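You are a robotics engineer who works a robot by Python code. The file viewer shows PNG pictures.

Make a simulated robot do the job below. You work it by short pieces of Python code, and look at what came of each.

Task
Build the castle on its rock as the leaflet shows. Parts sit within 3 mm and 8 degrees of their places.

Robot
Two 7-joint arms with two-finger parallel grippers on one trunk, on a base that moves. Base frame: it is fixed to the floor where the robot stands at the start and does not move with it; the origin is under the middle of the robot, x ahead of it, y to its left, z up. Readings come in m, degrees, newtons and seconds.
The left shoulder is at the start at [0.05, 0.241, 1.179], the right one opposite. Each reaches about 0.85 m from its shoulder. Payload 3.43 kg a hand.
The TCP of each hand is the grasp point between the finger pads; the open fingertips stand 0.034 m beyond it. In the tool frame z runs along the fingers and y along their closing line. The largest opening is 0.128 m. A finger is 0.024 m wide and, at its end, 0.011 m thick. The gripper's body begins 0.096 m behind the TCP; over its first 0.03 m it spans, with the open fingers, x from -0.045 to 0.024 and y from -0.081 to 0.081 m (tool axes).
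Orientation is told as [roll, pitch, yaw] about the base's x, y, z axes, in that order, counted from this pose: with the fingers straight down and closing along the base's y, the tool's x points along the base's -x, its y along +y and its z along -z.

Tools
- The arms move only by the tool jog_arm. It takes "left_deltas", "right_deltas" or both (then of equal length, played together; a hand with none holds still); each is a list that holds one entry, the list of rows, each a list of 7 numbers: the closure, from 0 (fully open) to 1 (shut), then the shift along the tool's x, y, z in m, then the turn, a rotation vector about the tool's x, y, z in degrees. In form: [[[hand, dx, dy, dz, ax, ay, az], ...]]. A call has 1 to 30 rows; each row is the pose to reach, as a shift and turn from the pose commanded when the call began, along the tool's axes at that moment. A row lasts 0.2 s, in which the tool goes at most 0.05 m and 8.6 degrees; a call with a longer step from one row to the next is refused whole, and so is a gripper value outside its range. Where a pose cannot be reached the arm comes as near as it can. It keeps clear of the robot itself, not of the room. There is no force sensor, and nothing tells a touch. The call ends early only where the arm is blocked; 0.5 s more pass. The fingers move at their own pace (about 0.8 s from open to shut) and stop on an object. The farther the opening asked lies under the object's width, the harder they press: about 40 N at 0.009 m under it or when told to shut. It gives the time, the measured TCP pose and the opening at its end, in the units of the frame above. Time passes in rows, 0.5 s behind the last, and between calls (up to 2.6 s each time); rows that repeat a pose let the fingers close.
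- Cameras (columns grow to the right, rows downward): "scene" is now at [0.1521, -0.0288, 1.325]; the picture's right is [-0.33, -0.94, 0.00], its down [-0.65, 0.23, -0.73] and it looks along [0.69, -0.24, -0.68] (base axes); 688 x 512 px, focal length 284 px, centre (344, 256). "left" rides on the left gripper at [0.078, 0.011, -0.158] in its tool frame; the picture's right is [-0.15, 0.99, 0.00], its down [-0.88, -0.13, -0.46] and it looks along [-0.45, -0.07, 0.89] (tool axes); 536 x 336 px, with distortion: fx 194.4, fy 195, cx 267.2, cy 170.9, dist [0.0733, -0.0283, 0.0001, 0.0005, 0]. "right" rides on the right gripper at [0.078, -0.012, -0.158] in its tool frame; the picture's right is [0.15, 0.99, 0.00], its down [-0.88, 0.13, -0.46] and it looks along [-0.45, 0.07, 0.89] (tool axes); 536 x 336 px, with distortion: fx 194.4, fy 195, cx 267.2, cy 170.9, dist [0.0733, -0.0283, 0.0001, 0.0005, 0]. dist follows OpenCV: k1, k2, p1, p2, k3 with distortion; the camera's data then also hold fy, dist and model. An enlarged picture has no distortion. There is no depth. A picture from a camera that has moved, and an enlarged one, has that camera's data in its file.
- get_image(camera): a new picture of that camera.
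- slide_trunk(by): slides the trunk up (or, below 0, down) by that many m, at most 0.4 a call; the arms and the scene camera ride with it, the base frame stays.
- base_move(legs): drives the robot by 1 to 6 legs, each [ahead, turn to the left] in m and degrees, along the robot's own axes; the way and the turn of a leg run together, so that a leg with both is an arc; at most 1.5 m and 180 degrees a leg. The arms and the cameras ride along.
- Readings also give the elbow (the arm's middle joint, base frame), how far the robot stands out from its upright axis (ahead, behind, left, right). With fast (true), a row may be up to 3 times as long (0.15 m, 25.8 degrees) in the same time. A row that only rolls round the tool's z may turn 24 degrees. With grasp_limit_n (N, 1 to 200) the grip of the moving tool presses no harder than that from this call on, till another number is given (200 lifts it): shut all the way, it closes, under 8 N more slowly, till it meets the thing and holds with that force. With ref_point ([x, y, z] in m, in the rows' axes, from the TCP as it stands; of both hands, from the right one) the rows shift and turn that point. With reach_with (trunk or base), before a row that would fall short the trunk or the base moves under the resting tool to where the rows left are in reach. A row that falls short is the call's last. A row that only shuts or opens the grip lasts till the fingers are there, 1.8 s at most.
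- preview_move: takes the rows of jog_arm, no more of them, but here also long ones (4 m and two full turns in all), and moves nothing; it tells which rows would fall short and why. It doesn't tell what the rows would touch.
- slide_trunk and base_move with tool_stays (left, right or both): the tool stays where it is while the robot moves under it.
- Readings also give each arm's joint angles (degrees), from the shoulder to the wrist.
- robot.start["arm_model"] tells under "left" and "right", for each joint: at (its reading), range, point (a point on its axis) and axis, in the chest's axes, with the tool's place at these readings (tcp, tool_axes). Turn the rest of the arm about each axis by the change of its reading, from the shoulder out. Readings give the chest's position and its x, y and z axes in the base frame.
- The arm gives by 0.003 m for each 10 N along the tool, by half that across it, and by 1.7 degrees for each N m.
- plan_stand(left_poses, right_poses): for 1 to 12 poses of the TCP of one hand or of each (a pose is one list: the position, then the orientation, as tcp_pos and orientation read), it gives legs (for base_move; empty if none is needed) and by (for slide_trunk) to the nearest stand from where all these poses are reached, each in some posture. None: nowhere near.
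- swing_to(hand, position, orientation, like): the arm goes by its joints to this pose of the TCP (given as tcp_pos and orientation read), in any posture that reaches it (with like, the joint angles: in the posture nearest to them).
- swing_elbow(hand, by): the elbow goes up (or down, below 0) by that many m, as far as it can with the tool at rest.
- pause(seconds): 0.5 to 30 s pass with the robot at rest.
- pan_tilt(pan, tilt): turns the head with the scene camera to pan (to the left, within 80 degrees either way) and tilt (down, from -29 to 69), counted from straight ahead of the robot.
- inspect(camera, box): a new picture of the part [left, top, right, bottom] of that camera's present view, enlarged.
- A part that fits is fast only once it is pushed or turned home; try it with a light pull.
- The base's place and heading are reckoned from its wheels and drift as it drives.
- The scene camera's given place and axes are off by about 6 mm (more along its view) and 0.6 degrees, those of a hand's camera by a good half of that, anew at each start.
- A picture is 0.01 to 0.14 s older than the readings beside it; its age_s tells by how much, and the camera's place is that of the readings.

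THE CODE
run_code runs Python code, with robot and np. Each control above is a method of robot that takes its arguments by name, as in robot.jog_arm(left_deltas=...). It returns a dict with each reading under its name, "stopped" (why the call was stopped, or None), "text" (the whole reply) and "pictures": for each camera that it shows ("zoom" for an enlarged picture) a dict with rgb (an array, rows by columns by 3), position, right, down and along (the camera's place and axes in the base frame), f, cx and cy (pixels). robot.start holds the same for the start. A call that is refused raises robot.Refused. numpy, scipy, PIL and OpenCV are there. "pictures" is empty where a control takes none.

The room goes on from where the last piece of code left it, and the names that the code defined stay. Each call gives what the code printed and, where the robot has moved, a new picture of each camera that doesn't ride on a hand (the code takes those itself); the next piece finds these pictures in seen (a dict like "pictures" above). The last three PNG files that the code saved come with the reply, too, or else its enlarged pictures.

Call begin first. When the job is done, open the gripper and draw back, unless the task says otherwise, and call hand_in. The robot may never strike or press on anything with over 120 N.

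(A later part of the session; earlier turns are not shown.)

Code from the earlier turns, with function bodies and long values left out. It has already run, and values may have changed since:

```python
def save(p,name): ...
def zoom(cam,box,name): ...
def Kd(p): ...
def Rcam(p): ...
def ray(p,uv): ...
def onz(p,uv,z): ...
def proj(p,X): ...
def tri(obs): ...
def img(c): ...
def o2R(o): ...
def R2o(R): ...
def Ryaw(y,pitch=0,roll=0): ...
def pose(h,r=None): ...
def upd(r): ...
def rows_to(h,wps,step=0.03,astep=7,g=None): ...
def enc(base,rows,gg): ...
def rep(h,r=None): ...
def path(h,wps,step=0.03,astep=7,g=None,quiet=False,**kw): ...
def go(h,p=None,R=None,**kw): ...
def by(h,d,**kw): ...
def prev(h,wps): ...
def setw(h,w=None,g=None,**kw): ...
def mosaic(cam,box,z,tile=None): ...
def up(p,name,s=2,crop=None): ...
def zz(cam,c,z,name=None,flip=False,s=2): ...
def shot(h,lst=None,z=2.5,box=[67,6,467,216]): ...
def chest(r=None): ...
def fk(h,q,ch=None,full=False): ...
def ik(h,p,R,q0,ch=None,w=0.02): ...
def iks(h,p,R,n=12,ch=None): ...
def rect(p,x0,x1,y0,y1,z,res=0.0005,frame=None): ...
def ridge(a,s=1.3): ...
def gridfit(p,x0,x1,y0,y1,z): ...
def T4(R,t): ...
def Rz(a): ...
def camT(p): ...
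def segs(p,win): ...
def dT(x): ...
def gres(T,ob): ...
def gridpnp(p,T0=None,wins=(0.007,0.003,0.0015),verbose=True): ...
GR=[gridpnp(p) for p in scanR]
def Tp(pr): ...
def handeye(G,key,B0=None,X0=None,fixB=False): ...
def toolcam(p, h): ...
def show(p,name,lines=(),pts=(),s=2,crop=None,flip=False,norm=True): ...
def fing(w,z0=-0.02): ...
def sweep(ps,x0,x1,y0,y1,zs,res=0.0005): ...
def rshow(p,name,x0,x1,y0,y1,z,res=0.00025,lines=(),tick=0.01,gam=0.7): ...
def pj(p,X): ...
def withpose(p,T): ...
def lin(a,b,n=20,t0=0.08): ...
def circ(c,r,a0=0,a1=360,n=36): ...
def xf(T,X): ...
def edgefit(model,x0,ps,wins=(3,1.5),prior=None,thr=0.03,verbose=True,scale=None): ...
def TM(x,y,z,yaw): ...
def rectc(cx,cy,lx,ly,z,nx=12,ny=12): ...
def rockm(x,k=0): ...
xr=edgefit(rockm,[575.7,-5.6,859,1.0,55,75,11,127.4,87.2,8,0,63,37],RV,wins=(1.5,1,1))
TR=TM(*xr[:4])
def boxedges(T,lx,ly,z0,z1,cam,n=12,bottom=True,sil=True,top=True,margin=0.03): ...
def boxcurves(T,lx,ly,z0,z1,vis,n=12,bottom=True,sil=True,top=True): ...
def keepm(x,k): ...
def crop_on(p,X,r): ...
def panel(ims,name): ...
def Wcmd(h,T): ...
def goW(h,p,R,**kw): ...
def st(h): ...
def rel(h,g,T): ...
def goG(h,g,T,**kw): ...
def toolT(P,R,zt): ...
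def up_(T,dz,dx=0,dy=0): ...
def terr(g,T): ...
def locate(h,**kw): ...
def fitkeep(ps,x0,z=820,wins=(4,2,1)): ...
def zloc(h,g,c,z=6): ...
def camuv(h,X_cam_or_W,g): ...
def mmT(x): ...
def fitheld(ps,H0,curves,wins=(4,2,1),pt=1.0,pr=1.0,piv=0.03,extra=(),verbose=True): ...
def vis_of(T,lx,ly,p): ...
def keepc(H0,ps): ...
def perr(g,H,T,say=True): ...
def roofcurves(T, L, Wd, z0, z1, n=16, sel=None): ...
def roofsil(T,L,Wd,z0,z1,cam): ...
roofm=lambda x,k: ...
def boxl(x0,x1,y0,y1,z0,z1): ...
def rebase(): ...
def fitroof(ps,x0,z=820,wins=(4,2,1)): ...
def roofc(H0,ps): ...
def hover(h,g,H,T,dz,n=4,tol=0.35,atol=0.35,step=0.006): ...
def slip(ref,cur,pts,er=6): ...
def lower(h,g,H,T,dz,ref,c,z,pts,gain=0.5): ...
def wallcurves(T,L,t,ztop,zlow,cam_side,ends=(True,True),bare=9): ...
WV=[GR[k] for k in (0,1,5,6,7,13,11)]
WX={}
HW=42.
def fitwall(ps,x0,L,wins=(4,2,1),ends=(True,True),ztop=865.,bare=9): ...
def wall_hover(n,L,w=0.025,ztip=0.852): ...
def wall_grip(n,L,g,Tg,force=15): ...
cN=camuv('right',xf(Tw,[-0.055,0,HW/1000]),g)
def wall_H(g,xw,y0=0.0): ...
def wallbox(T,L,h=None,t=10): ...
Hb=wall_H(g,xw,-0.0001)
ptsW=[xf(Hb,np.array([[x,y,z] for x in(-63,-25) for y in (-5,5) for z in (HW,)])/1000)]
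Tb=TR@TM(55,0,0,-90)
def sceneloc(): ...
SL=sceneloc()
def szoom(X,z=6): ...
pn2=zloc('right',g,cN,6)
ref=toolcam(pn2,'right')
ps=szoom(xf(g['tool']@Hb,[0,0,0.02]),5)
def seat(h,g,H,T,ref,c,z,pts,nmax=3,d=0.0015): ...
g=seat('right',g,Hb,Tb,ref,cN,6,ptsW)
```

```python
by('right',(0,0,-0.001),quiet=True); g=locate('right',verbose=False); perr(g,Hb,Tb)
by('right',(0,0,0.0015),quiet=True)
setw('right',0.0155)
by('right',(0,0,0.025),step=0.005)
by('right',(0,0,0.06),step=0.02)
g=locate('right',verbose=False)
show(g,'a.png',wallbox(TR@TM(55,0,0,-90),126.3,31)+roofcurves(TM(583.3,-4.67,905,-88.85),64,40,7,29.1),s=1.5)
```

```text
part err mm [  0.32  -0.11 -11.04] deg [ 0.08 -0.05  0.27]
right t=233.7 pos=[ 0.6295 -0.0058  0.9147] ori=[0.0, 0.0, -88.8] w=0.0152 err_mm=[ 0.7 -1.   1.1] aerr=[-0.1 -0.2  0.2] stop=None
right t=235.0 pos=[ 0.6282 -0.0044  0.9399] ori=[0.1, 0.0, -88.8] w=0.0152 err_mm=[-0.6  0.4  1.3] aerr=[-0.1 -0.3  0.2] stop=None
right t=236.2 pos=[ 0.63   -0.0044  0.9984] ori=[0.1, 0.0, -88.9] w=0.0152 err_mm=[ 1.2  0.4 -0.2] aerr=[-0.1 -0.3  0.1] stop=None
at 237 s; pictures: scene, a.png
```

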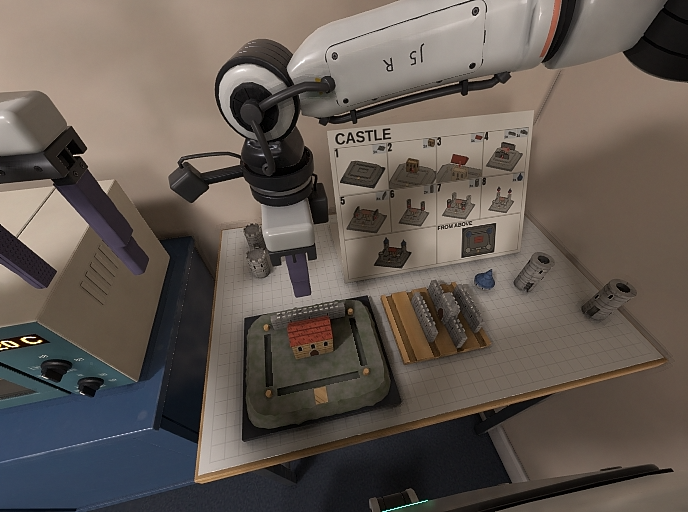

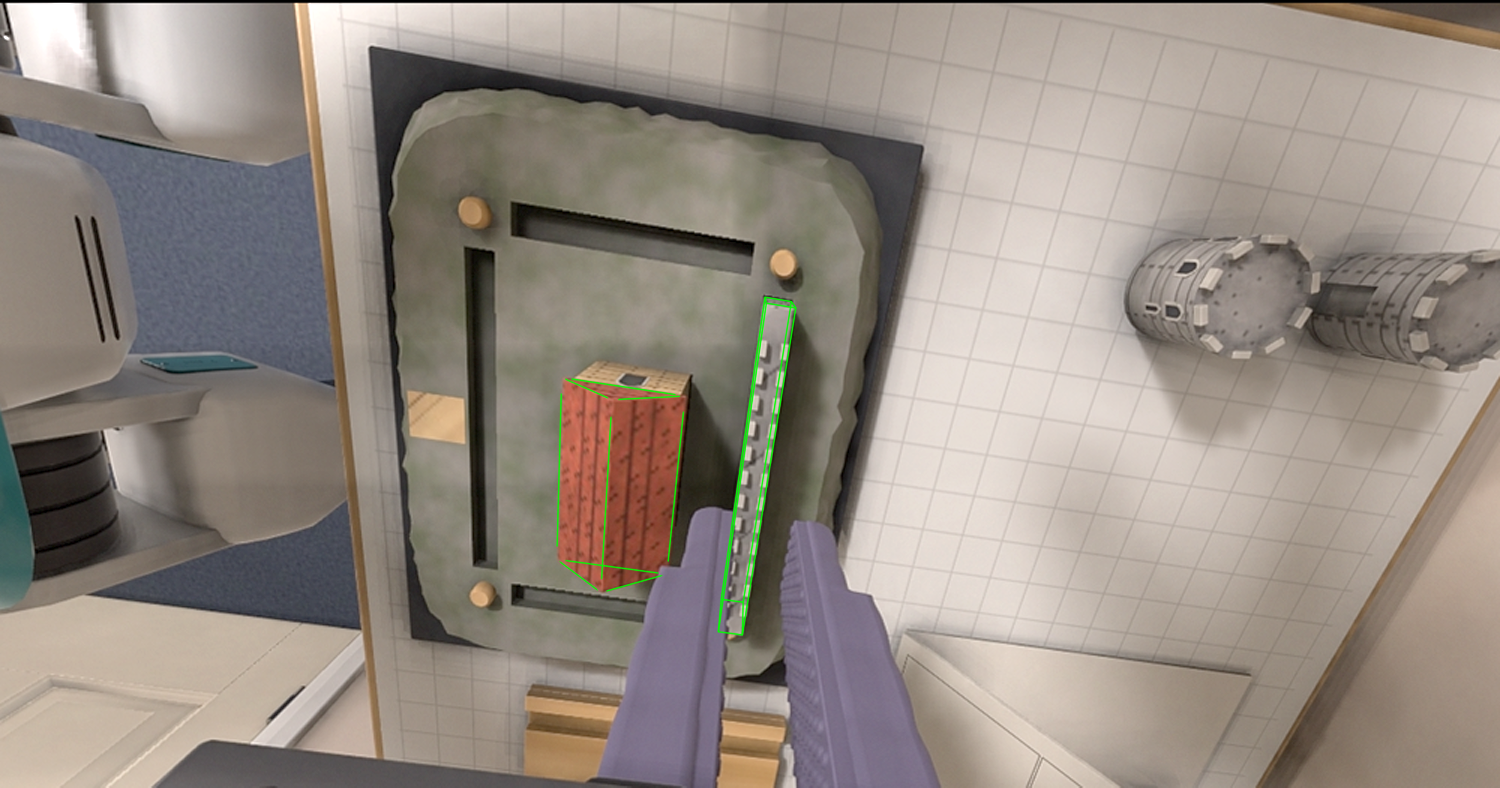

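```python
X=[0.6055,-0.2568,0.86]
panel([show(p,None,crop=crop_on(p,X,130),s=2.2) for p in (GR[15],GR[2],GR[0])],'b.png')
def ghm(x,k):
    T=TM(x[0],x[1],0,x[2]); return [xf(T,c/1000) for c in rectc(0,0,x[4],x[5],x[3],10,8)[1::2]]
xg=edgefit(ghm,[605.5,-256.8,1,880,40,18],WV,wins=(3,1.5),prior=lambda x:np.array([x[1]+256.8,x[5]-18,x[2]-1]))
by('right',(0,0,0.02))
g,Tg,xw=wall_hover('gate',126.3,w=0.033,ztip=0.860)
```

```text
n 97 of 112 inl 85 med 0.17 x [ 605.43 -256.8     1.13  881.16   40.46   18.  ] sd [0.03 0.3  0.24 0.2  0.07 0.3 ]
right t=237.3 pos=[ 0.6296 -0.0039  1.0184] ori=[0.1, -0.1, -88.8] w=0.0152 err_mm=[ 0.8  0.9 -0.2] aerr=[-0.2 -0.3  0.2] stop=None
right t=240.3 pos=[ 0.6025 -0.2589  1.0075] ori=[-0.1, 0.1, 1.1] w=0.0152 err_mm=[-1.  -0.6  1.4] aerr=[-0.1  0.1  0.2] stop=None
right t=241.0 pos=[ 0.6025 -0.2588  1.0075] ori=[-0.2, 0.1, 1.1] w=0.0334 err_mm=[-1.  -0.5  1.4] aerr=[-0.2  0.1  0.2] stop=None
right t=242.4 pos=[ 0.6049 -0.2566  0.9405] ori=[-0.2, 0.2, 1.1] w=0.0334 err_mm=[ 1.4  1.7 -0.6] aerr=[-0.2  0.2  0.2] stop=None
q [109.1, 58.3, -113.4, 120.1, -84.8, 79.4, -122.4] elbow [0.4357, -0.4983, 1.2307] out [0.446, 0.28, 0.533, 0.563]
n=283 inl=283 rms=0.025 shift=[-0.2 -0.1 -0.2] rot=[0.01 0.03 0.03] sd=[0.01 0.01 0.  ]
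tool W [ 605.5423 -256.534   939.4823] [-0.1846  0.1292  1.2352]
tool err mm [0.07 0.28 0.48] deg [-0.19  0.13  0.24]
n 36 of 48 inl 36 med 0.12 x [ 605.42 -257.05    0.85] sd [0.06 0.04 0.04]
at 243 s; pictures: scene, b.png, a.png
```

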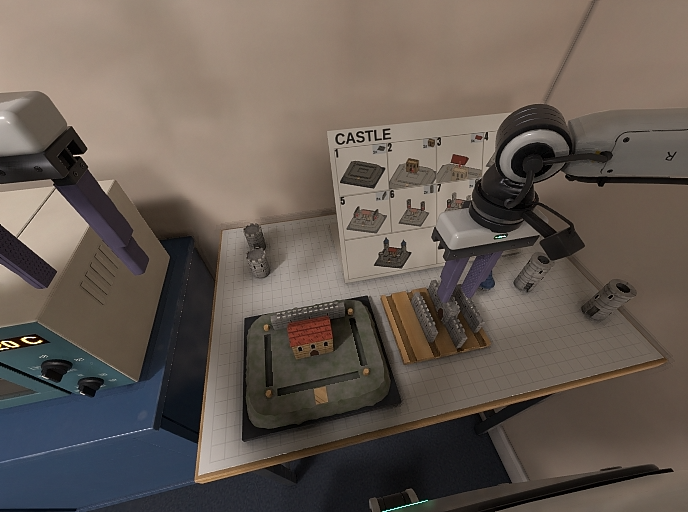

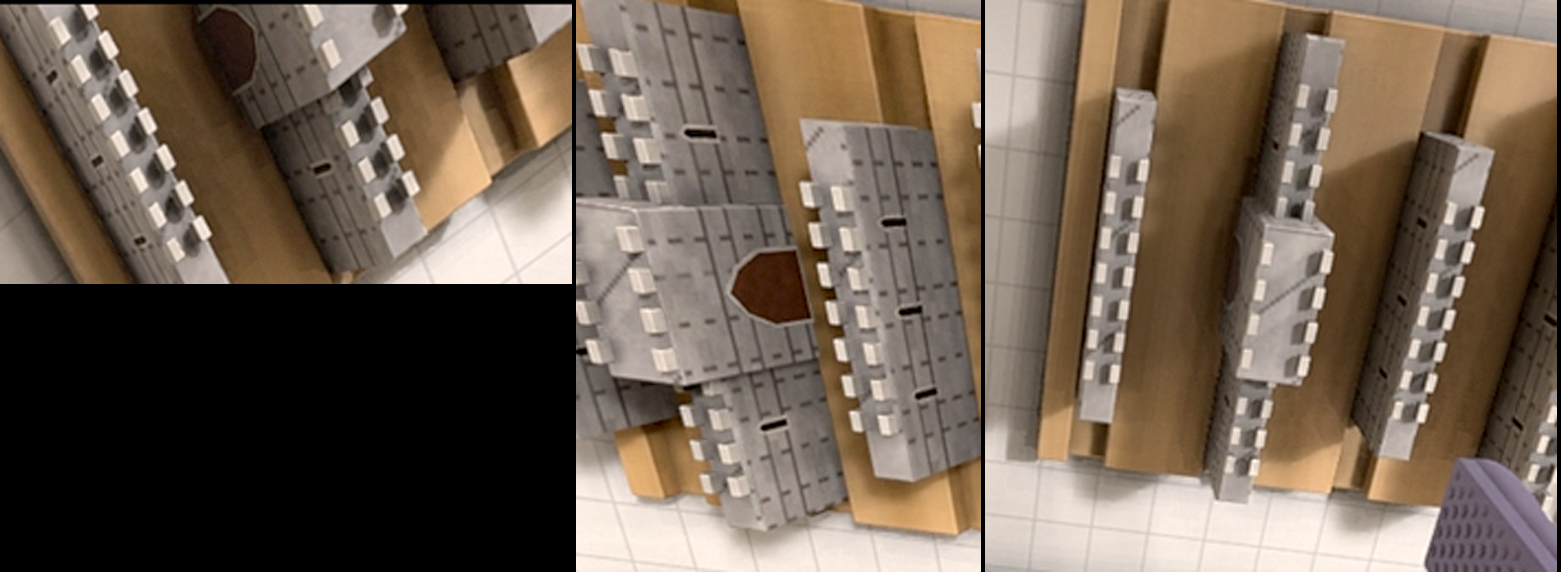

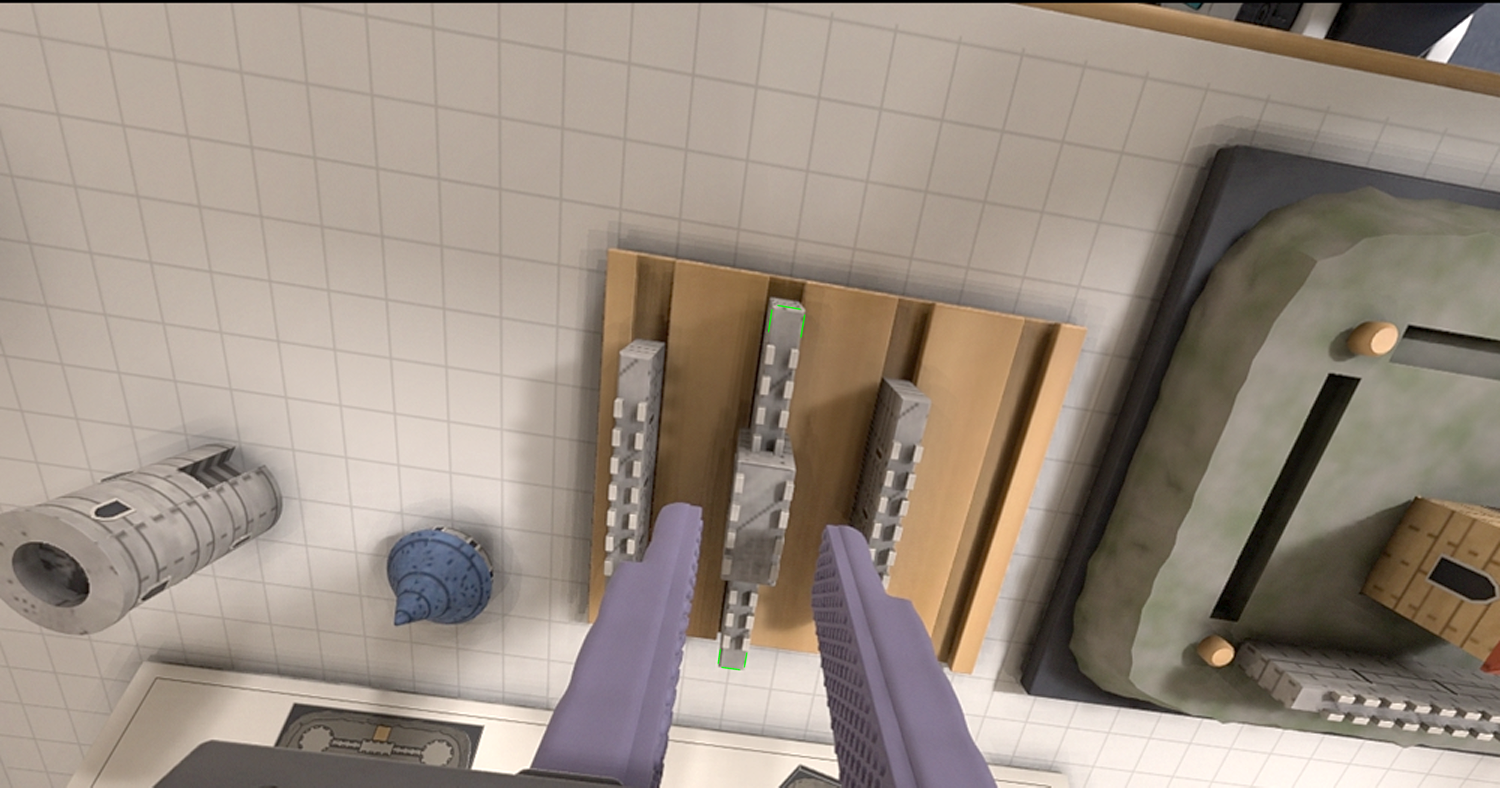

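```python
def wall_pick(n,L,g,Tg):
    g,xw,m=wall_grip(n,L,g,Tg)
    show(g,'c.png',m(xw,0),s=1.0)
    assert np.abs(xw[:2]-WX[n][:2]).max()<1.2
    setw('right',g=1.0,grasp_limit_n=15)
    g=locate('right',verbose=False); terr(g,Tg)
    xw[0]=(xw[0]+WX[n][0])/2
    H=wall_H(g,xw,-0.0001)
    cN=camuv('right',xf(g['tool']@H,[-(L/2-8)/1000,0,HW/1000]),g)
    pn=zloc('right',g,cN,6); pts=[xf(H,np.array([[x,y,HW] for x in(-L/2,-L/2+28) for y in (-5,5)])/1000)]
    by('right',(0,0,0.02),step=0.005); slip(toolcam(pn,'right'),zz('right',cN,6),pts,er=1)
    by('right',(0,0,0.11),step=0.025)
    return H,cN,pts
def wall_carry(H,T,L,cN,via=()):
    global SL
    Tt=T@np.linalg.inv(H)
    path('right',list(via)+[Wcmd('right',up_(Tt,0.09))]); st('right')
    goW('right',up_(Tt,0.045)[:3,3],Tt[:3,:3],step=0.015)
    g=locate('right'); perr(g,H,T); pn2=zloc('right',g,cN,6)
    ps=szoom(xf(g['tool']@H,[0,0,0.02]),5); show(ps,'a.png',[xf(g['tool']@H,c/1000) for c in boxl(-L/2,L/2,-5,5,4.5,HW)],s=2)
    show(pn2,'b.png',[xf(g['tool']@H,c/1000) for c in boxl(-L/2,L/2,-5,5,4.5,HW)],s=2)
    return g,toolcam(pn2,'right')
Hg,cN,ptsW=wall_pick('gate',126.3,g,Tg)
Tgate=TR@TM(-55,0,0,-90)
g,ref=wall_carry(Hg,Tgate,126.3,cN)
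```

```text
right t=244.3 pos=[ 0.6044 -0.2593  0.896 ] ori=[0.3, 0.2, 0.7] w=0.0334 err_mm=[ 0.9 -0.9  0.4] aerr=[0.1 0.3 0. ] stop=None
tool err mm [-0.18 -0.69 -0.02] deg [ 0.27  0.1  -0.3 ]
n 42 of 48 inl 35 med 0.16 x [ 605.37 -257.05    0.92] sd [0.05 0.04 0.04]
tool err mm [0.07 0.26 0.02] deg [ 0.27  0.1  -0.32]
right t=248.0 pos=[ 0.6039 -0.2585  0.8961] ori=[0.2, -0.2, 0.6] w=0.0177 err_mm=[ 0.4 -0.7  0.5] aerr=[ 0.  -0.1 -0.1] stop=None
tool err mm [-0.44 -0.46 -0.02] deg [ 0.2  -0.2  -0.25]
raw H [-0.1395 -0.0383 70.9781] [ 0.2014 -0.2077 -0.1771]
right t=249.8 pos=[ 0.6022 -0.2581  0.9164] ori=[0.2, -0.2, 0.7] w=0.0177 err_mm=[-1.3 -0.3  0.8] aerr=[ 0.  -0.1  0. ] stop=None
slip: cc 0.98 mean [0.01 0.  ] max 0.04 mm
right t=251.3 pos=[ 0.6033 -0.2588  1.0271] ori=[0.1, -0.1, 0.6] w=0.0177 err_mm=[-0.2 -1.   1.5] aerr=[-0.1  0.  -0.1] stop=None
right t=254.4 pos=[ 0.522  -0.008   1.0212] ori=[0.1, -0.7, -89.3] w=0.0177 err_mm=[ 2.8 -0.3 -1.9] aerr=[-0.5 -0.1 -0.2] stop=None
q [124.3, 12.3, -105.1, 116.0, -61.5, 71.2, 3.1] elbow [0.5203, -0.2935, 1.3465] out [0.446, 0.28, 0.532, 0.35]
right t=255.5 pos=[ 0.5195 -0.0079  0.9765] ori=[0.1, -0.7, -89.2] w=0.0177 err_mm=[ 0.3 -0.2 -1.6] aerr=[-0.5 -0.1 -0.1] stop=None
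n=210 inl=206 rms=0.038 shift=[ 0.7 -0.7  0.6] rot=[0.06 0.04 0.02] sd=[0.03 0.04 0.03]
tool W [520.6613  -6.4989 975.3423] [  0.0655  -0.5386 -89.0766]
part err mm [ 0.56 -0.02 44.34] deg [ 0.07 -0.33 -0.08]
at 256 s; pictures: scene, c.png, a.png, b.png
```

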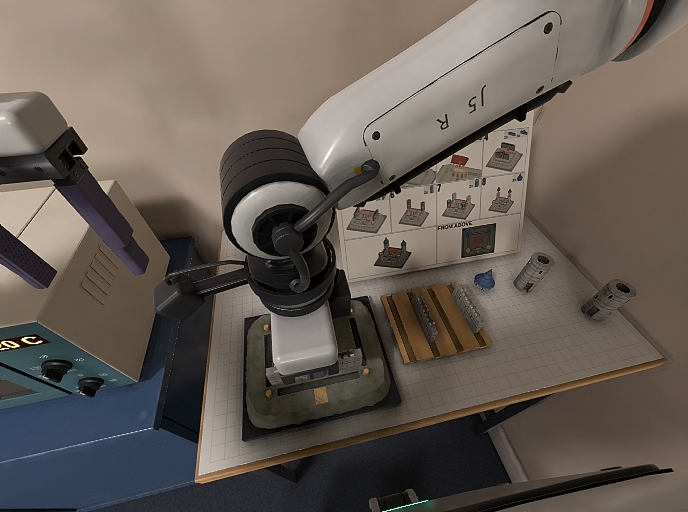

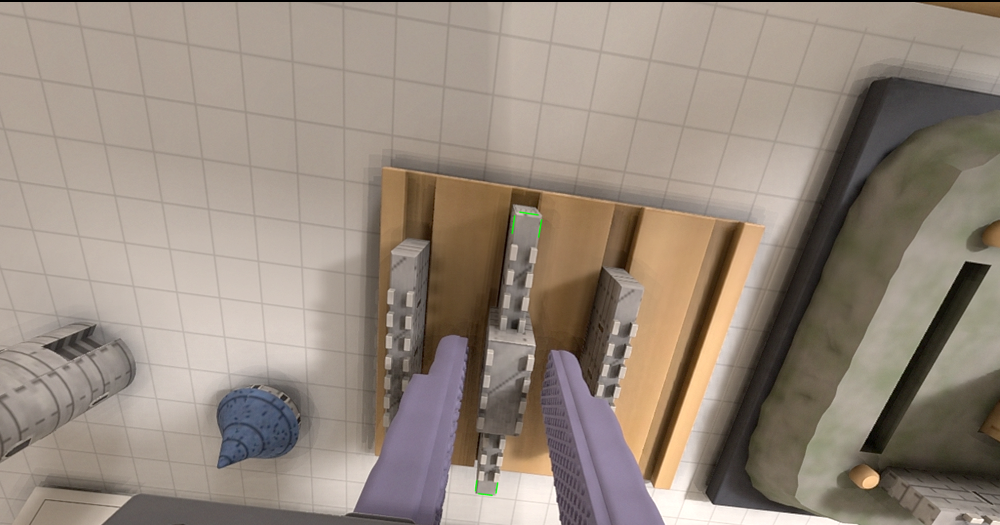

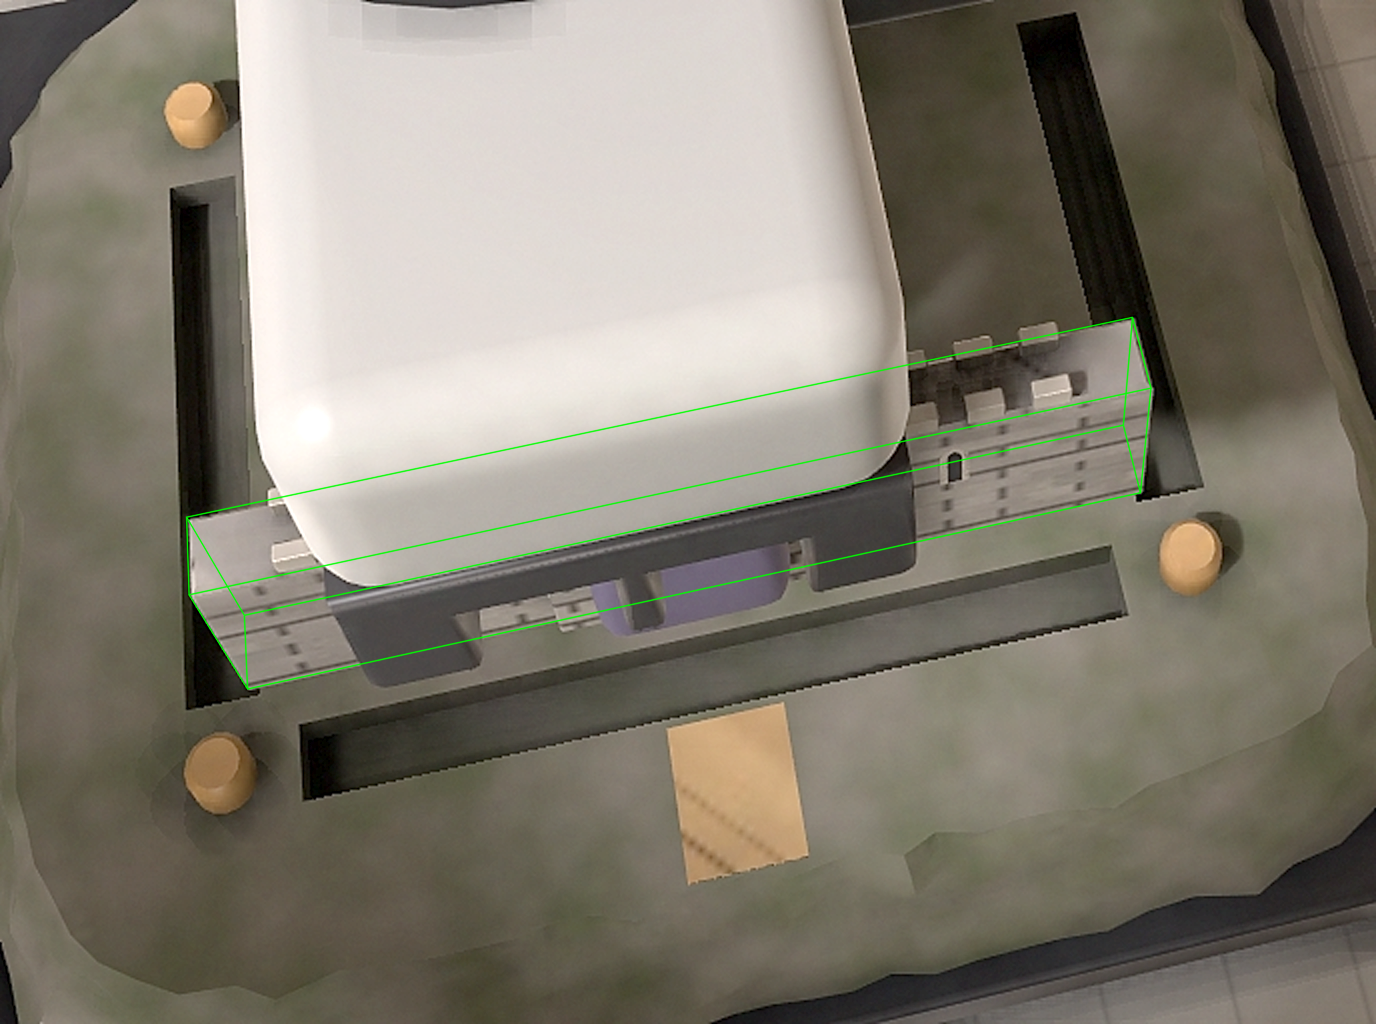

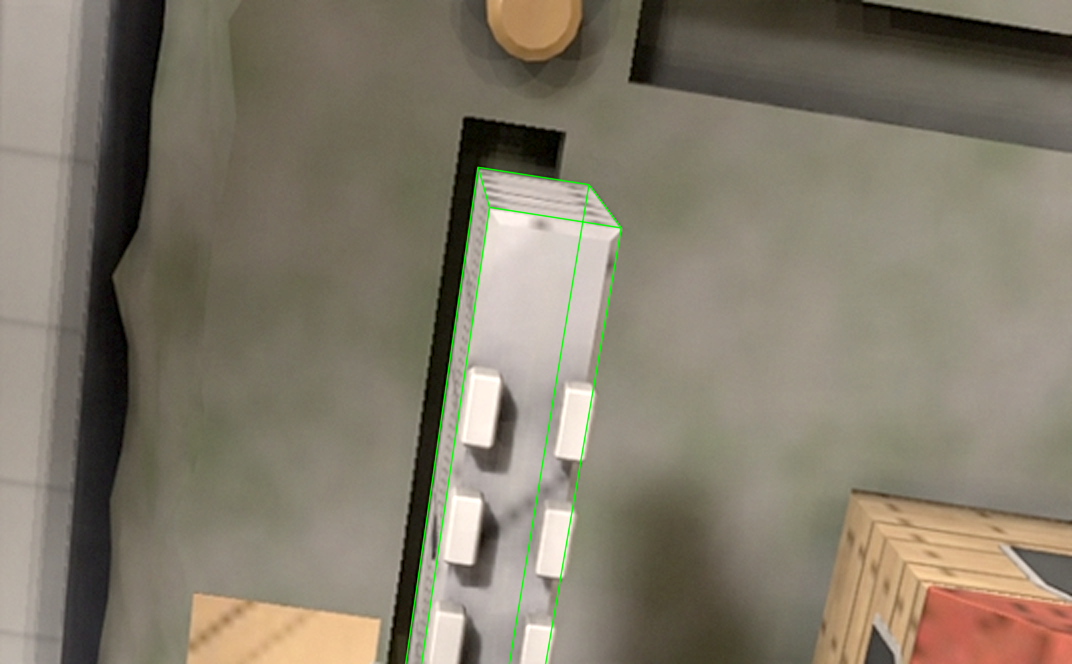

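```python
def wall_insert(g,H,T,L,cN,pts):
    goG('right',g,up_(T,0.010)@np.linalg.inv(H),step=0.012,quiet=True); g=locate('right',verbose=False); perr(g,H,T)
    g=hover('right',g,H,T,-0.0005,n=5)
    ref=toolcam(zz('right',cN,6),'right')
    for dz in (-0.006,-0.010):
        g,s=lower('right',g,H,T,dz,ref,cN,6,pts,gain=0.4)
        e,a=perr(g,H,T,False)
        if s>0.6 or e[2]>dz*1000+1.3: print('HELD UP'); return g,False
    g=seat('right',g,H,T,ref,cN,6,pts)
    return g,True
g,ok=wall_insert(g,Hg,Tgate,126.3,cN,ptsW)
ps=szoom(xf(g['tool']@Hg,[0,0,0.02]),5); show(ps,'a.png',s=1.5)
```

```text
part err mm [ 0.32  0.04 10.24] deg [ 0.14  0.16 -0.06]
part err mm [-0.36  0.76 -0.22] deg [ 0.16  0.16 -0.06]
part err mm [-0.61 -0.49 -0.52] deg [-0.34  0.27  0.45]
part err mm [-0.16 -0.25 -0.49] deg [ 0.06 -0.16  0.08]
part err mm [-0.72 -0.42 -6.19] deg [ 0.05 -0.16  0.09]
slip: cc 1.00 mean [0. 0.] max 0.02 mm
part err mm [ 0.36  0.32 -9.81] deg [ 0.04 -0.14  0.08]
slip: cc 1.00 mean [0.02 0.01] max 0.03 mm
part err mm [  0.38   0.41 -10.95] deg [-0.03 -0.07 -0.02]
slip: cc 1.00 mean [0.02 0.01] max 0.04 mm
part err mm [  0.29   0.43 -11.01] deg [-0.01 -0.02 -0.03]
slip: cc 1.00 mean [0.03 0.01] max 0.04 mm
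at 266 s; pictures: scene, a.png
```

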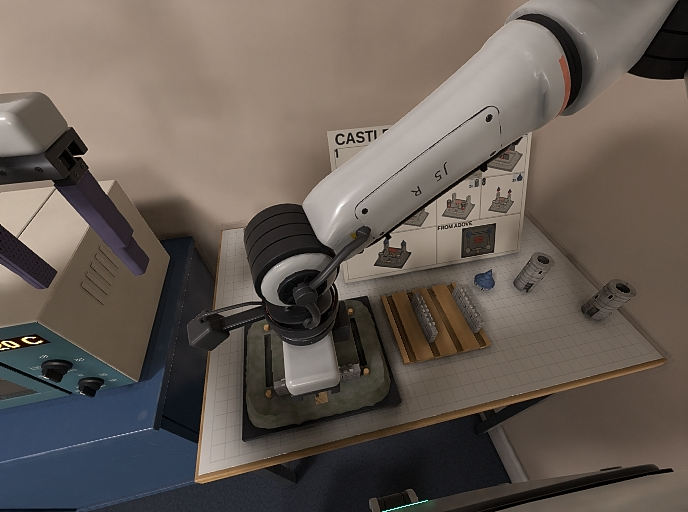

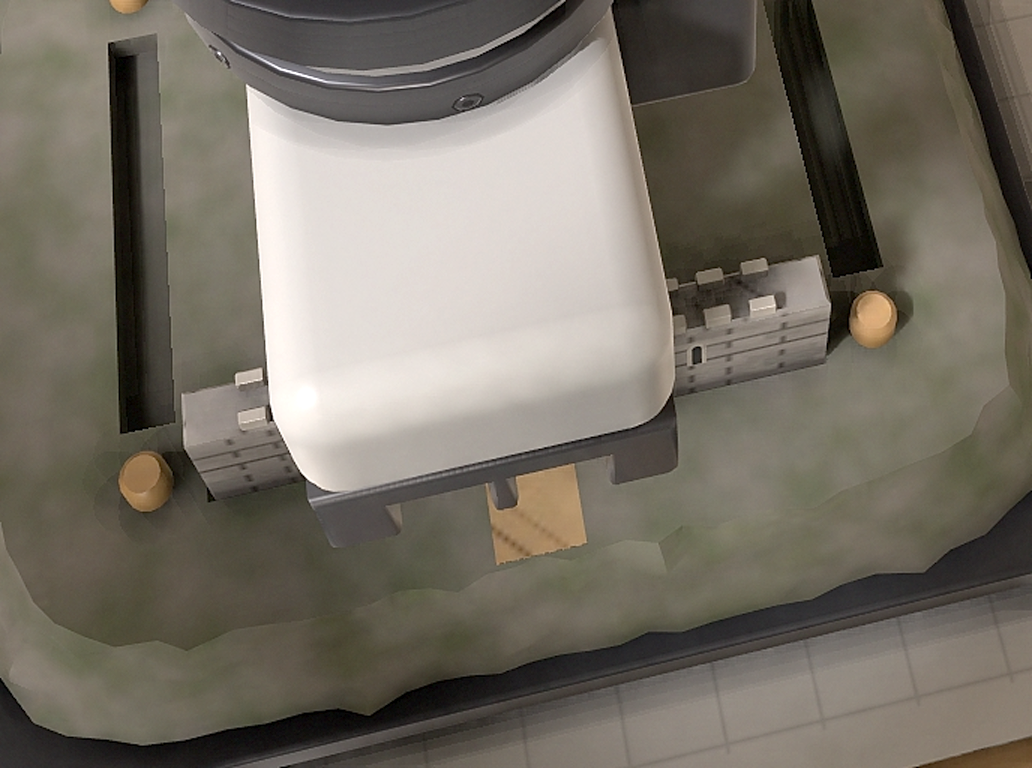

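```python
def release(h,w,up1=0.025,up2=0.07):
    by(h,(0,0,0.001),quiet=True); setw(h,w)
    by(h,(0,0,up1),step=0.006,quiet=True); by(h,(0,0,up2),step=0.02)
release('right',0.028)
g=locate('right',verbose=False); show(g,'b.png',wallbox(Tgate,126.3,31),s=1.2)
g,Tg,xw=wall_hover('s1',86.3)
```

```text
right t=267.3 pos=[ 0.5198 -0.0074  0.9229] ori=[0.0, -0.2, -89.1] w=0.0278 err_mm=[ 0.4 -0.1  1.3] aerr=[ 0.  -0.2 -0. ] stop=None
right t=270.3 pos=[ 0.5182 -0.008   1.0171] ori=[0.0, -0.2, -89.1] w=0.0278 err_mm=[-1.2 -0.7  0.5] aerr=[ 0.  -0.2 -0. ] stop=None
right t=273.8 pos=[ 0.6021 -0.2151  0.9982] ori=[0.0, 0.3, 0.8] w=0.0278 err_mm=[-0.6 -1.   0.1] aerr=[-0.   0.3 -0.1] stop=None
right t=275.0 pos=[ 0.6026 -0.2151  0.9981] ori=[-0.2, -0.1, 0.8] w=0.0332 err_mm=[-0.1 -1.  -0. ] aerr=[-0.2 -0.1 -0.1] stop=None
right t=276.7 pos=[ 0.6023 -0.213   0.9336] ori=[-0.2, 0.1, 0.8] w=0.0266 err_mm=[-0.4  1.1  0.5] aerr=[-0.2  0.1 -0.1] stop=None
q [106.0, 50.8, -111.3, 120.0, -85.5, 77.7, -114.5] elbow [0.4704, -0.4748, 1.2385] out [0.446, 0.28, 0.533, 0.536]
n=225 inl=223 rms=0.024 shift=[ 0.9 -0.7  0.4] rot=[-0.03 -0.01  0.06] sd=[0.01 0.02 0.01]
tool W [ 605.1882 -212.2723  931.827 ] [-0.2301  0.0924  0.9615]
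tool err mm [0.59 0.39 0.83] deg [-0.23  0.09 -0.04]
n 33 of 48 inl 29 med 0.19 x [ 604.71 -212.61    1.37] sd [0.11 0.05 0.08]
at 277 s; pictures: scene, b.png, a.png
```

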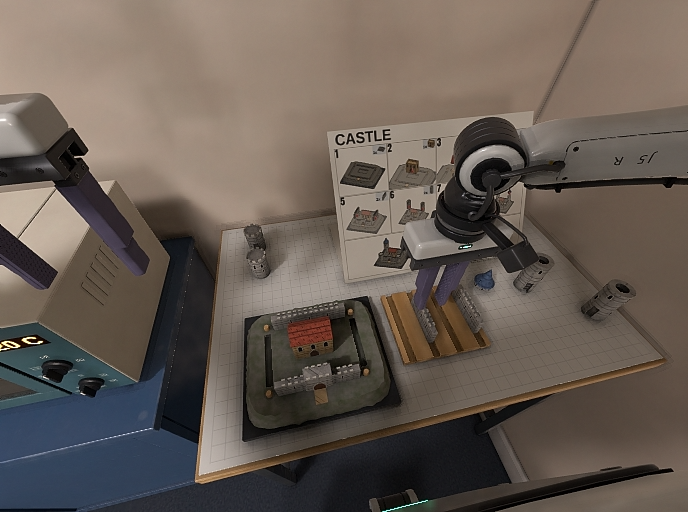

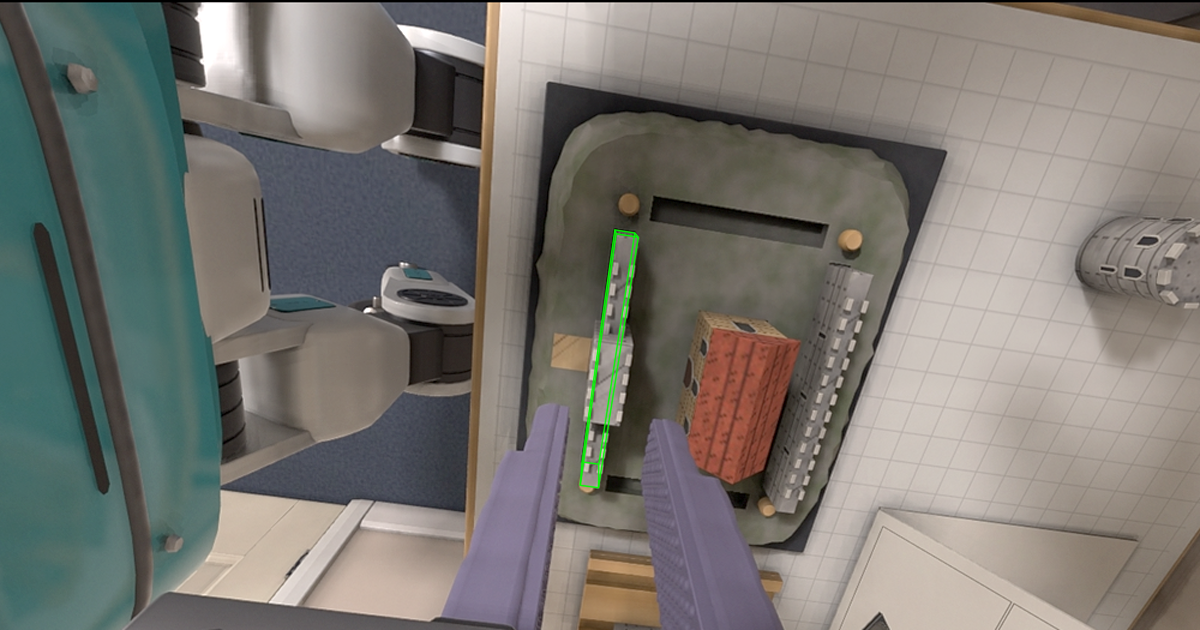

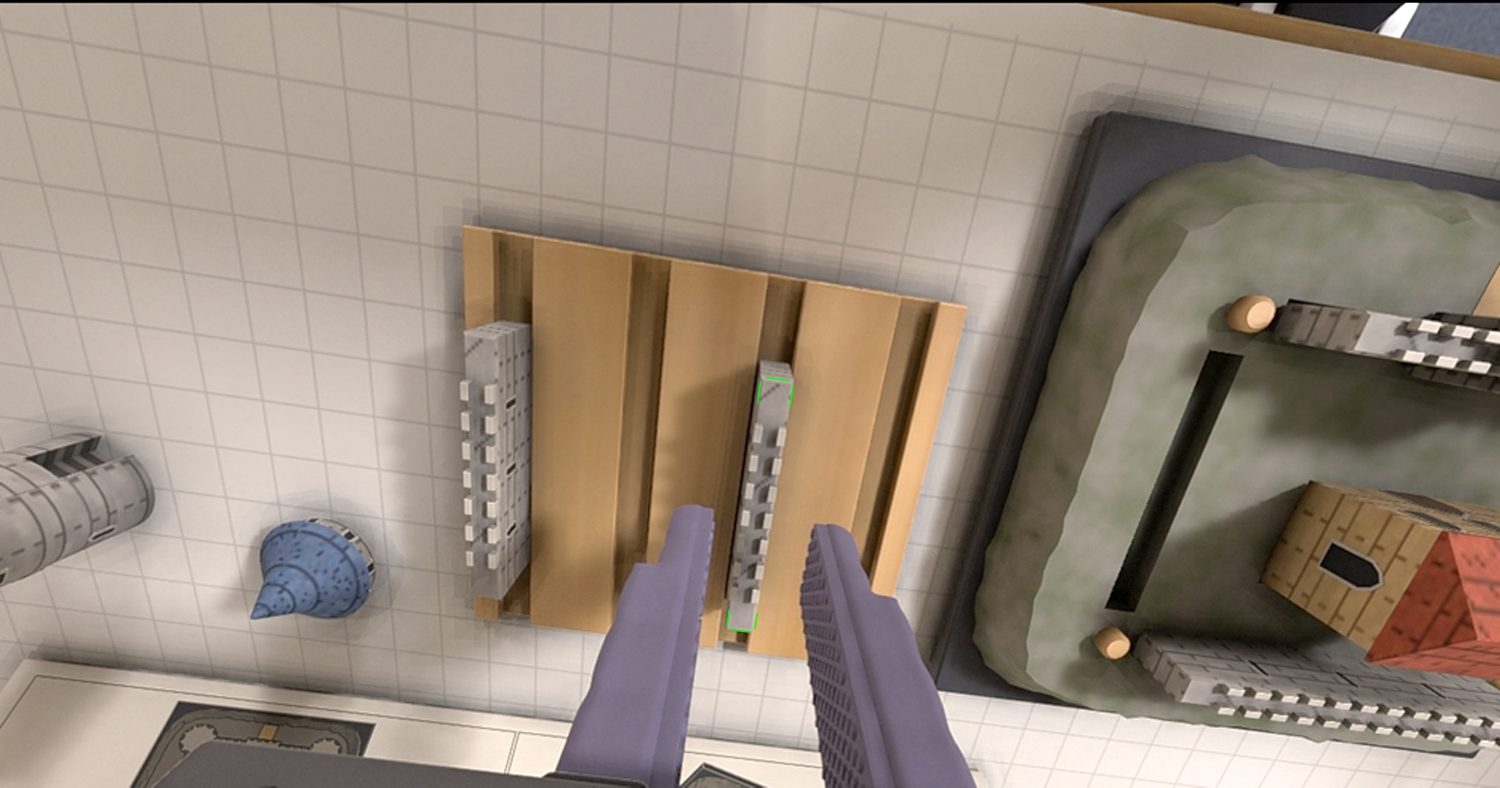

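```python
goW('left',(0.56,0.33,1.15),Ryaw(0))
Hs,cN,ptsW=wall_pick('s1',86.3,g,Tg)
Tl=TR@TM(0,75,0,0)
by('right',(0,0,0.01),quiet=True)
Tt=Tl@np.linalg.inv(Hs)
g,ref=wall_carry(Hs,Tl,86.3,cN,via=[Wcmd('right',up_(Tt,0.105))])
```

```text
left t=278.9 pos=[0.5598 0.33   1.1517] ori=[0.0, 0.0, -0.2] w=0.0863 err_mm=[ 0.7  1.4 -0.4] aerr=[ 0.   0.  -0.1] stop=None
right t=280.5 pos=[ 0.602  -0.2134  0.8885] ori=[0.2, -0.2, 0.8] w=0.0267 err_mm=[-0.2  0.9  1.2] aerr=[-0.  -0.1 -0.1] stop=None
tool err mm [-0.27 -0.47 -0.09] deg [ 0.28 -0.19 -0.09]
n 42 of 48 inl 33 med 0.18 x [ 604.71 -212.85    1.09] sd [0.05 0.04 0.06]
tool err mm [-0.27 -0.48 -0.1 ] deg [ 0.28 -0.19 -0.09]
right t=284.1 pos=[ 0.6027 -0.214   0.8879] ori=[0.3, -0.2, 0.8] w=0.0096 err_mm=[ 0.5 -0.   0.6] aerr=[ 0.1 -0.1 -0.1] stop=None
tool err mm [-0.33 -0.48  0.56] deg [ 0.26 -0.19 -0.08]
raw H [-0.1794  0.0044 63.5643] [ 0.2574 -0.1894 -0.1756]
right t=285.7 pos=[ 0.6031 -0.2151  0.9083] ori=[0.3, -0.3, 0.8] w=0.0096 err_mm=[ 0.9 -1.1  1. ] aerr=[ 0.1 -0.2 -0.1] stop=None
slip: cc 0.98 mean [-0.  0.] max 0.03 mm
right t=287.2 pos=[ 0.6012 -0.2145  1.0195] ori=[0.3, -0.2, 0.8] w=0.0096 err_mm=[-1.  -0.5  2.2] aerr=[ 0.1 -0.1 -0.1] stop=None
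right t=290.6 pos=[0.5717 0.0686 1.0181] ori=[-0.1, -0.3, 0.8] w=0.0096 err_mm=[-0.9  0.7  2.4] aerr=[-0.1 -0.1 -0.1] stop=None
q [113.8, 0.3, -100.0, 94.6, -66.8, 79.2, -91.3] elbow [0.5515, -0.2271, 1.3007] out [0.408, 0.28, 0.59, 0.293]
right t=291.7 pos=[0.573  0.067  0.9693] ori=[-0.1, -0.2, 0.8] w=0.0096 err_mm=[ 0.4 -0.9 -1.4] aerr=[-0.1 -0.  -0.1] stop=None
n=137 inl=135 rms=0.027 shift=[ 0.5 -0.6  0.3] rot=[-0.01  0.09  0.01] sd=[0.03 0.02 0.01]
tool W [573.6427  68.3682 968.5516] [-0.0117 -0.1111  0.9089]
part err mm [-0.41 -0.94 44.96] deg [-0.01  0.08 -0.09]
at 292 s; pictures: scene, c.png, a.png, b.png
```

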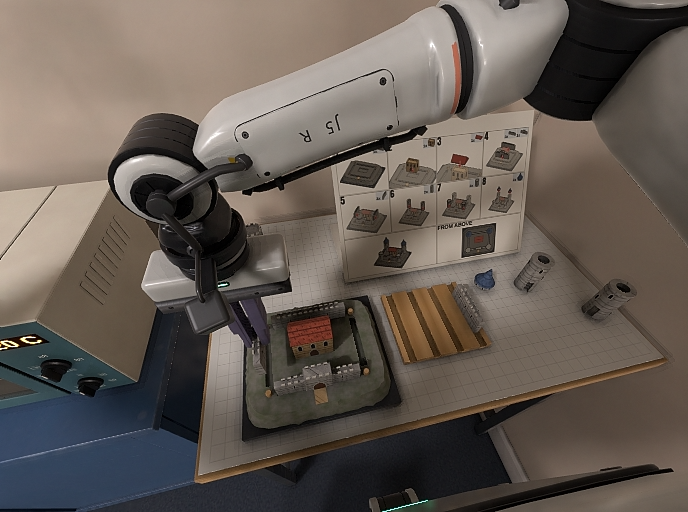

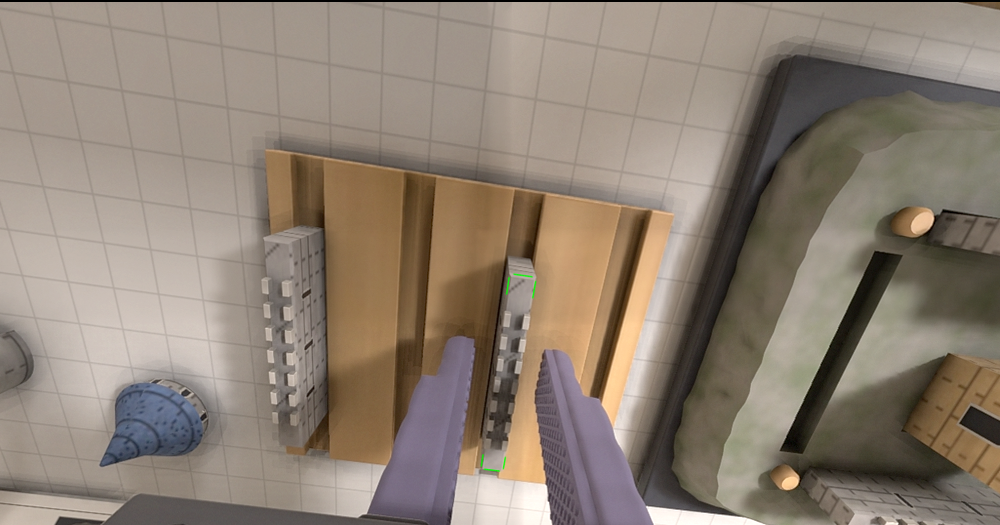

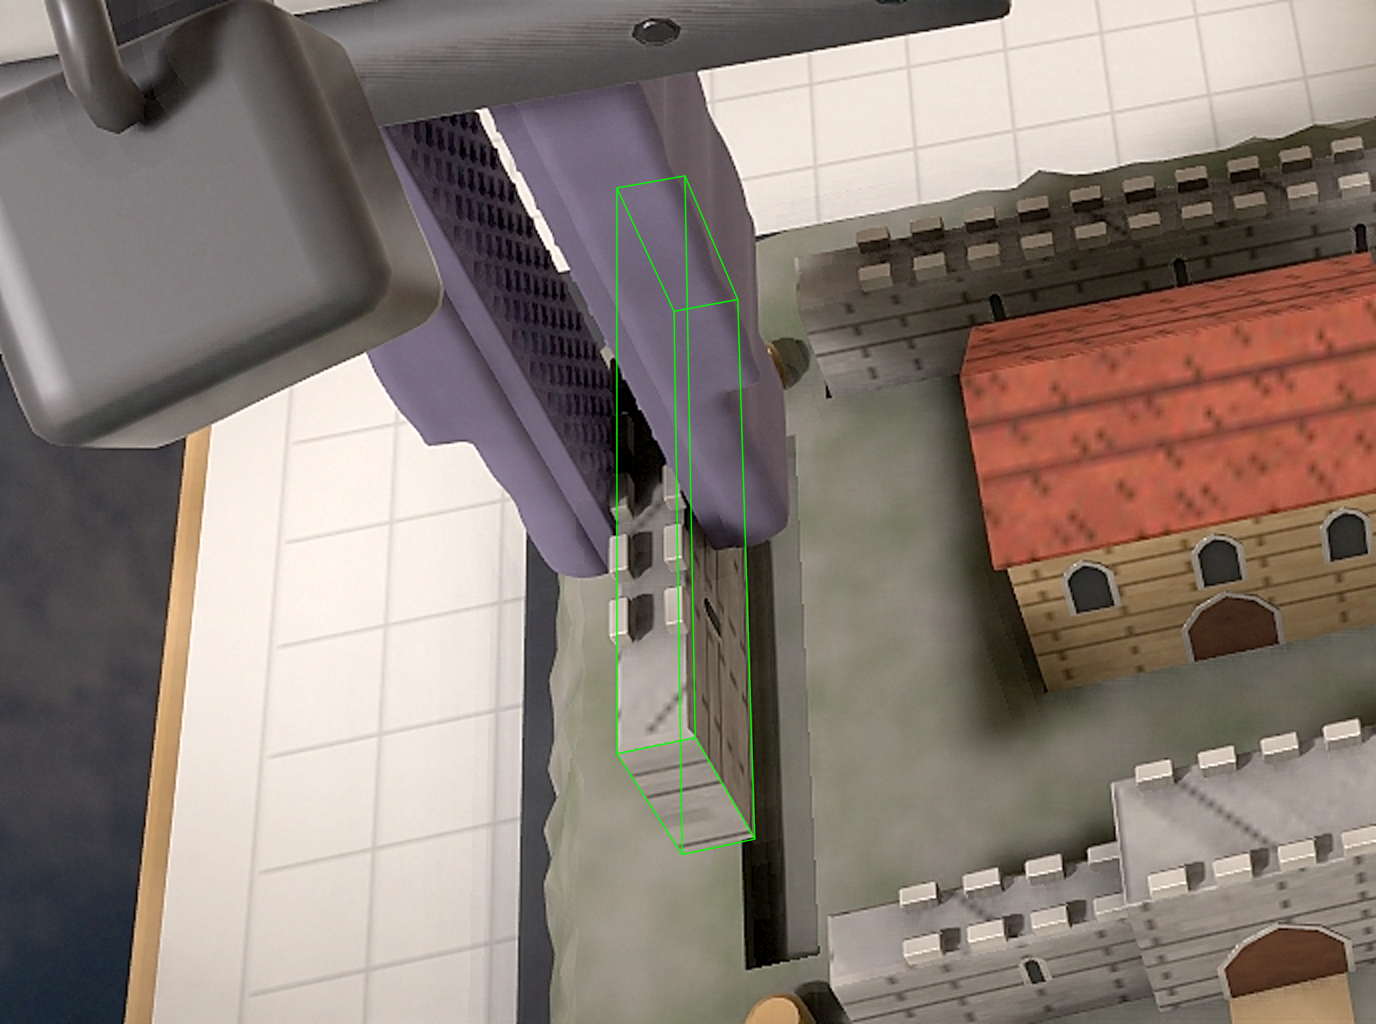

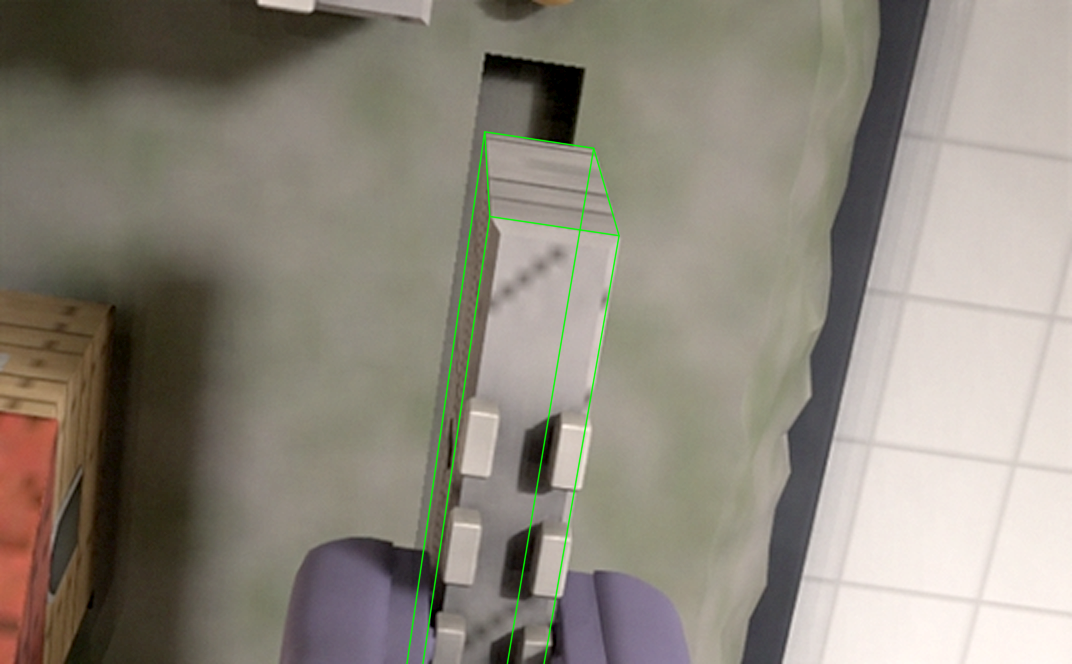

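```python
g,ok=wall_insert(g,Hs,Tl,86.3,cN,ptsW)
e,a=perr(g,Hs,Tl,False); assert ok and e[2]<-10.5
release('right',0.022)
g=locate('right',verbose=False); show(g,'b.png',wallbox(Tl,86.3,31),s=1.2)
g,Tg,xw=wall_hover('s2',86.3,w=0.027)
```

```text
part err mm [ 0.21 -0.65 10.6 ] deg [ 0.    0.07 -0.08]
part err mm [ 0.66 -0.11 -0.86] deg [-0.1  -0.19  0.2 ]
part err mm [ 0.71 -0.18 -0.89] deg [-0.09 -0.19  0.18]
part err mm [ 0.72 -0.17 -0.88] deg [-0.1  -0.19  0.19]
part err mm [-0.28  0.05 -1.01] deg [-0.09 -0.2   0.19]
part err mm [ 0.41  0.1  -5.53] deg [-0.09 -0.13  0.2 ]
slip: cc 1.00 mean [0.01 0.01] max 0.02 mm
part err mm [  0.42   0.61 -10.89] deg [-0.18 -0.11  0.11]
slip: cc 1.00 mean [0.02 0.  ] max 0.04 mm
part err mm [ -0.39   0.62 -10.88] deg [-0.17 -0.2   0.13]
slip: cc 1.00 mean [0.02 0.  ] max 0.05 mm
right t=302.5 pos=[0.572  0.0692 0.9142] ori=[0.1, -0.1, 0.9] w=0.0226 err_mm=[-0.1 -0.3 -0.9] aerr=[-0.  0.  0.] stop=None
right t=305.1 pos=[0.5725 0.0696 1.0114] ori=[0.1, -0.1, 0.9] w=0.0226 err_mm=[0.4 0.1 1.3] aerr=[-0.  0.  0.] stop=None
right t=308.6 pos=[ 0.6021 -0.3018  0.9967] ori=[0.1, -0.1, 1.0] w=0.0226 err_mm=[-2.   0.4 -1.4] aerr=[ 0.1 -0.1  0.1] stop=None
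right t=309.1 pos=[ 0.6022 -0.3017  0.9967] ori=[0.1, -0.1, 1.0] w=0.0274 err_mm=[-1.9  0.5 -1.4] aerr=[ 0.1 -0.1  0.1] stop=None
right t=310.5 pos=[ 0.6046 -0.3032  0.9342] ori=[0.1, 0.0, 1.0] w=0.0274 err_mm=[ 0.5 -1.   1.1] aerr=[0.1 0.  0.1] stop=None
q [108.8, 65.8, -115.3, 118.9, -87.1, 79.2, -130.3] elbow [0.4053, -0.5215, 1.2214] out [0.437, 0.28, 0.591, 0.585]
n=316 inl=315 rms=0.026 shift=[-0.  -0.1 -0.2] rot=[-0.03  0.02 -0.03] sd=[0.01 0.01 0.  ]
tool W [ 606.2794 -302.4998  931.3623] [ 0.0685 -0.0835  1.0709]
tool err mm [ 0.15 -1.78  0.36] deg [ 0.07 -0.08  0.07]
n 37 of 48 inl 27 med 0.23 x [ 607.25 -300.76    1.13] sd [0.07 0.05 0.07]
at 311 s; pictures: scene, b.png, a.png
```

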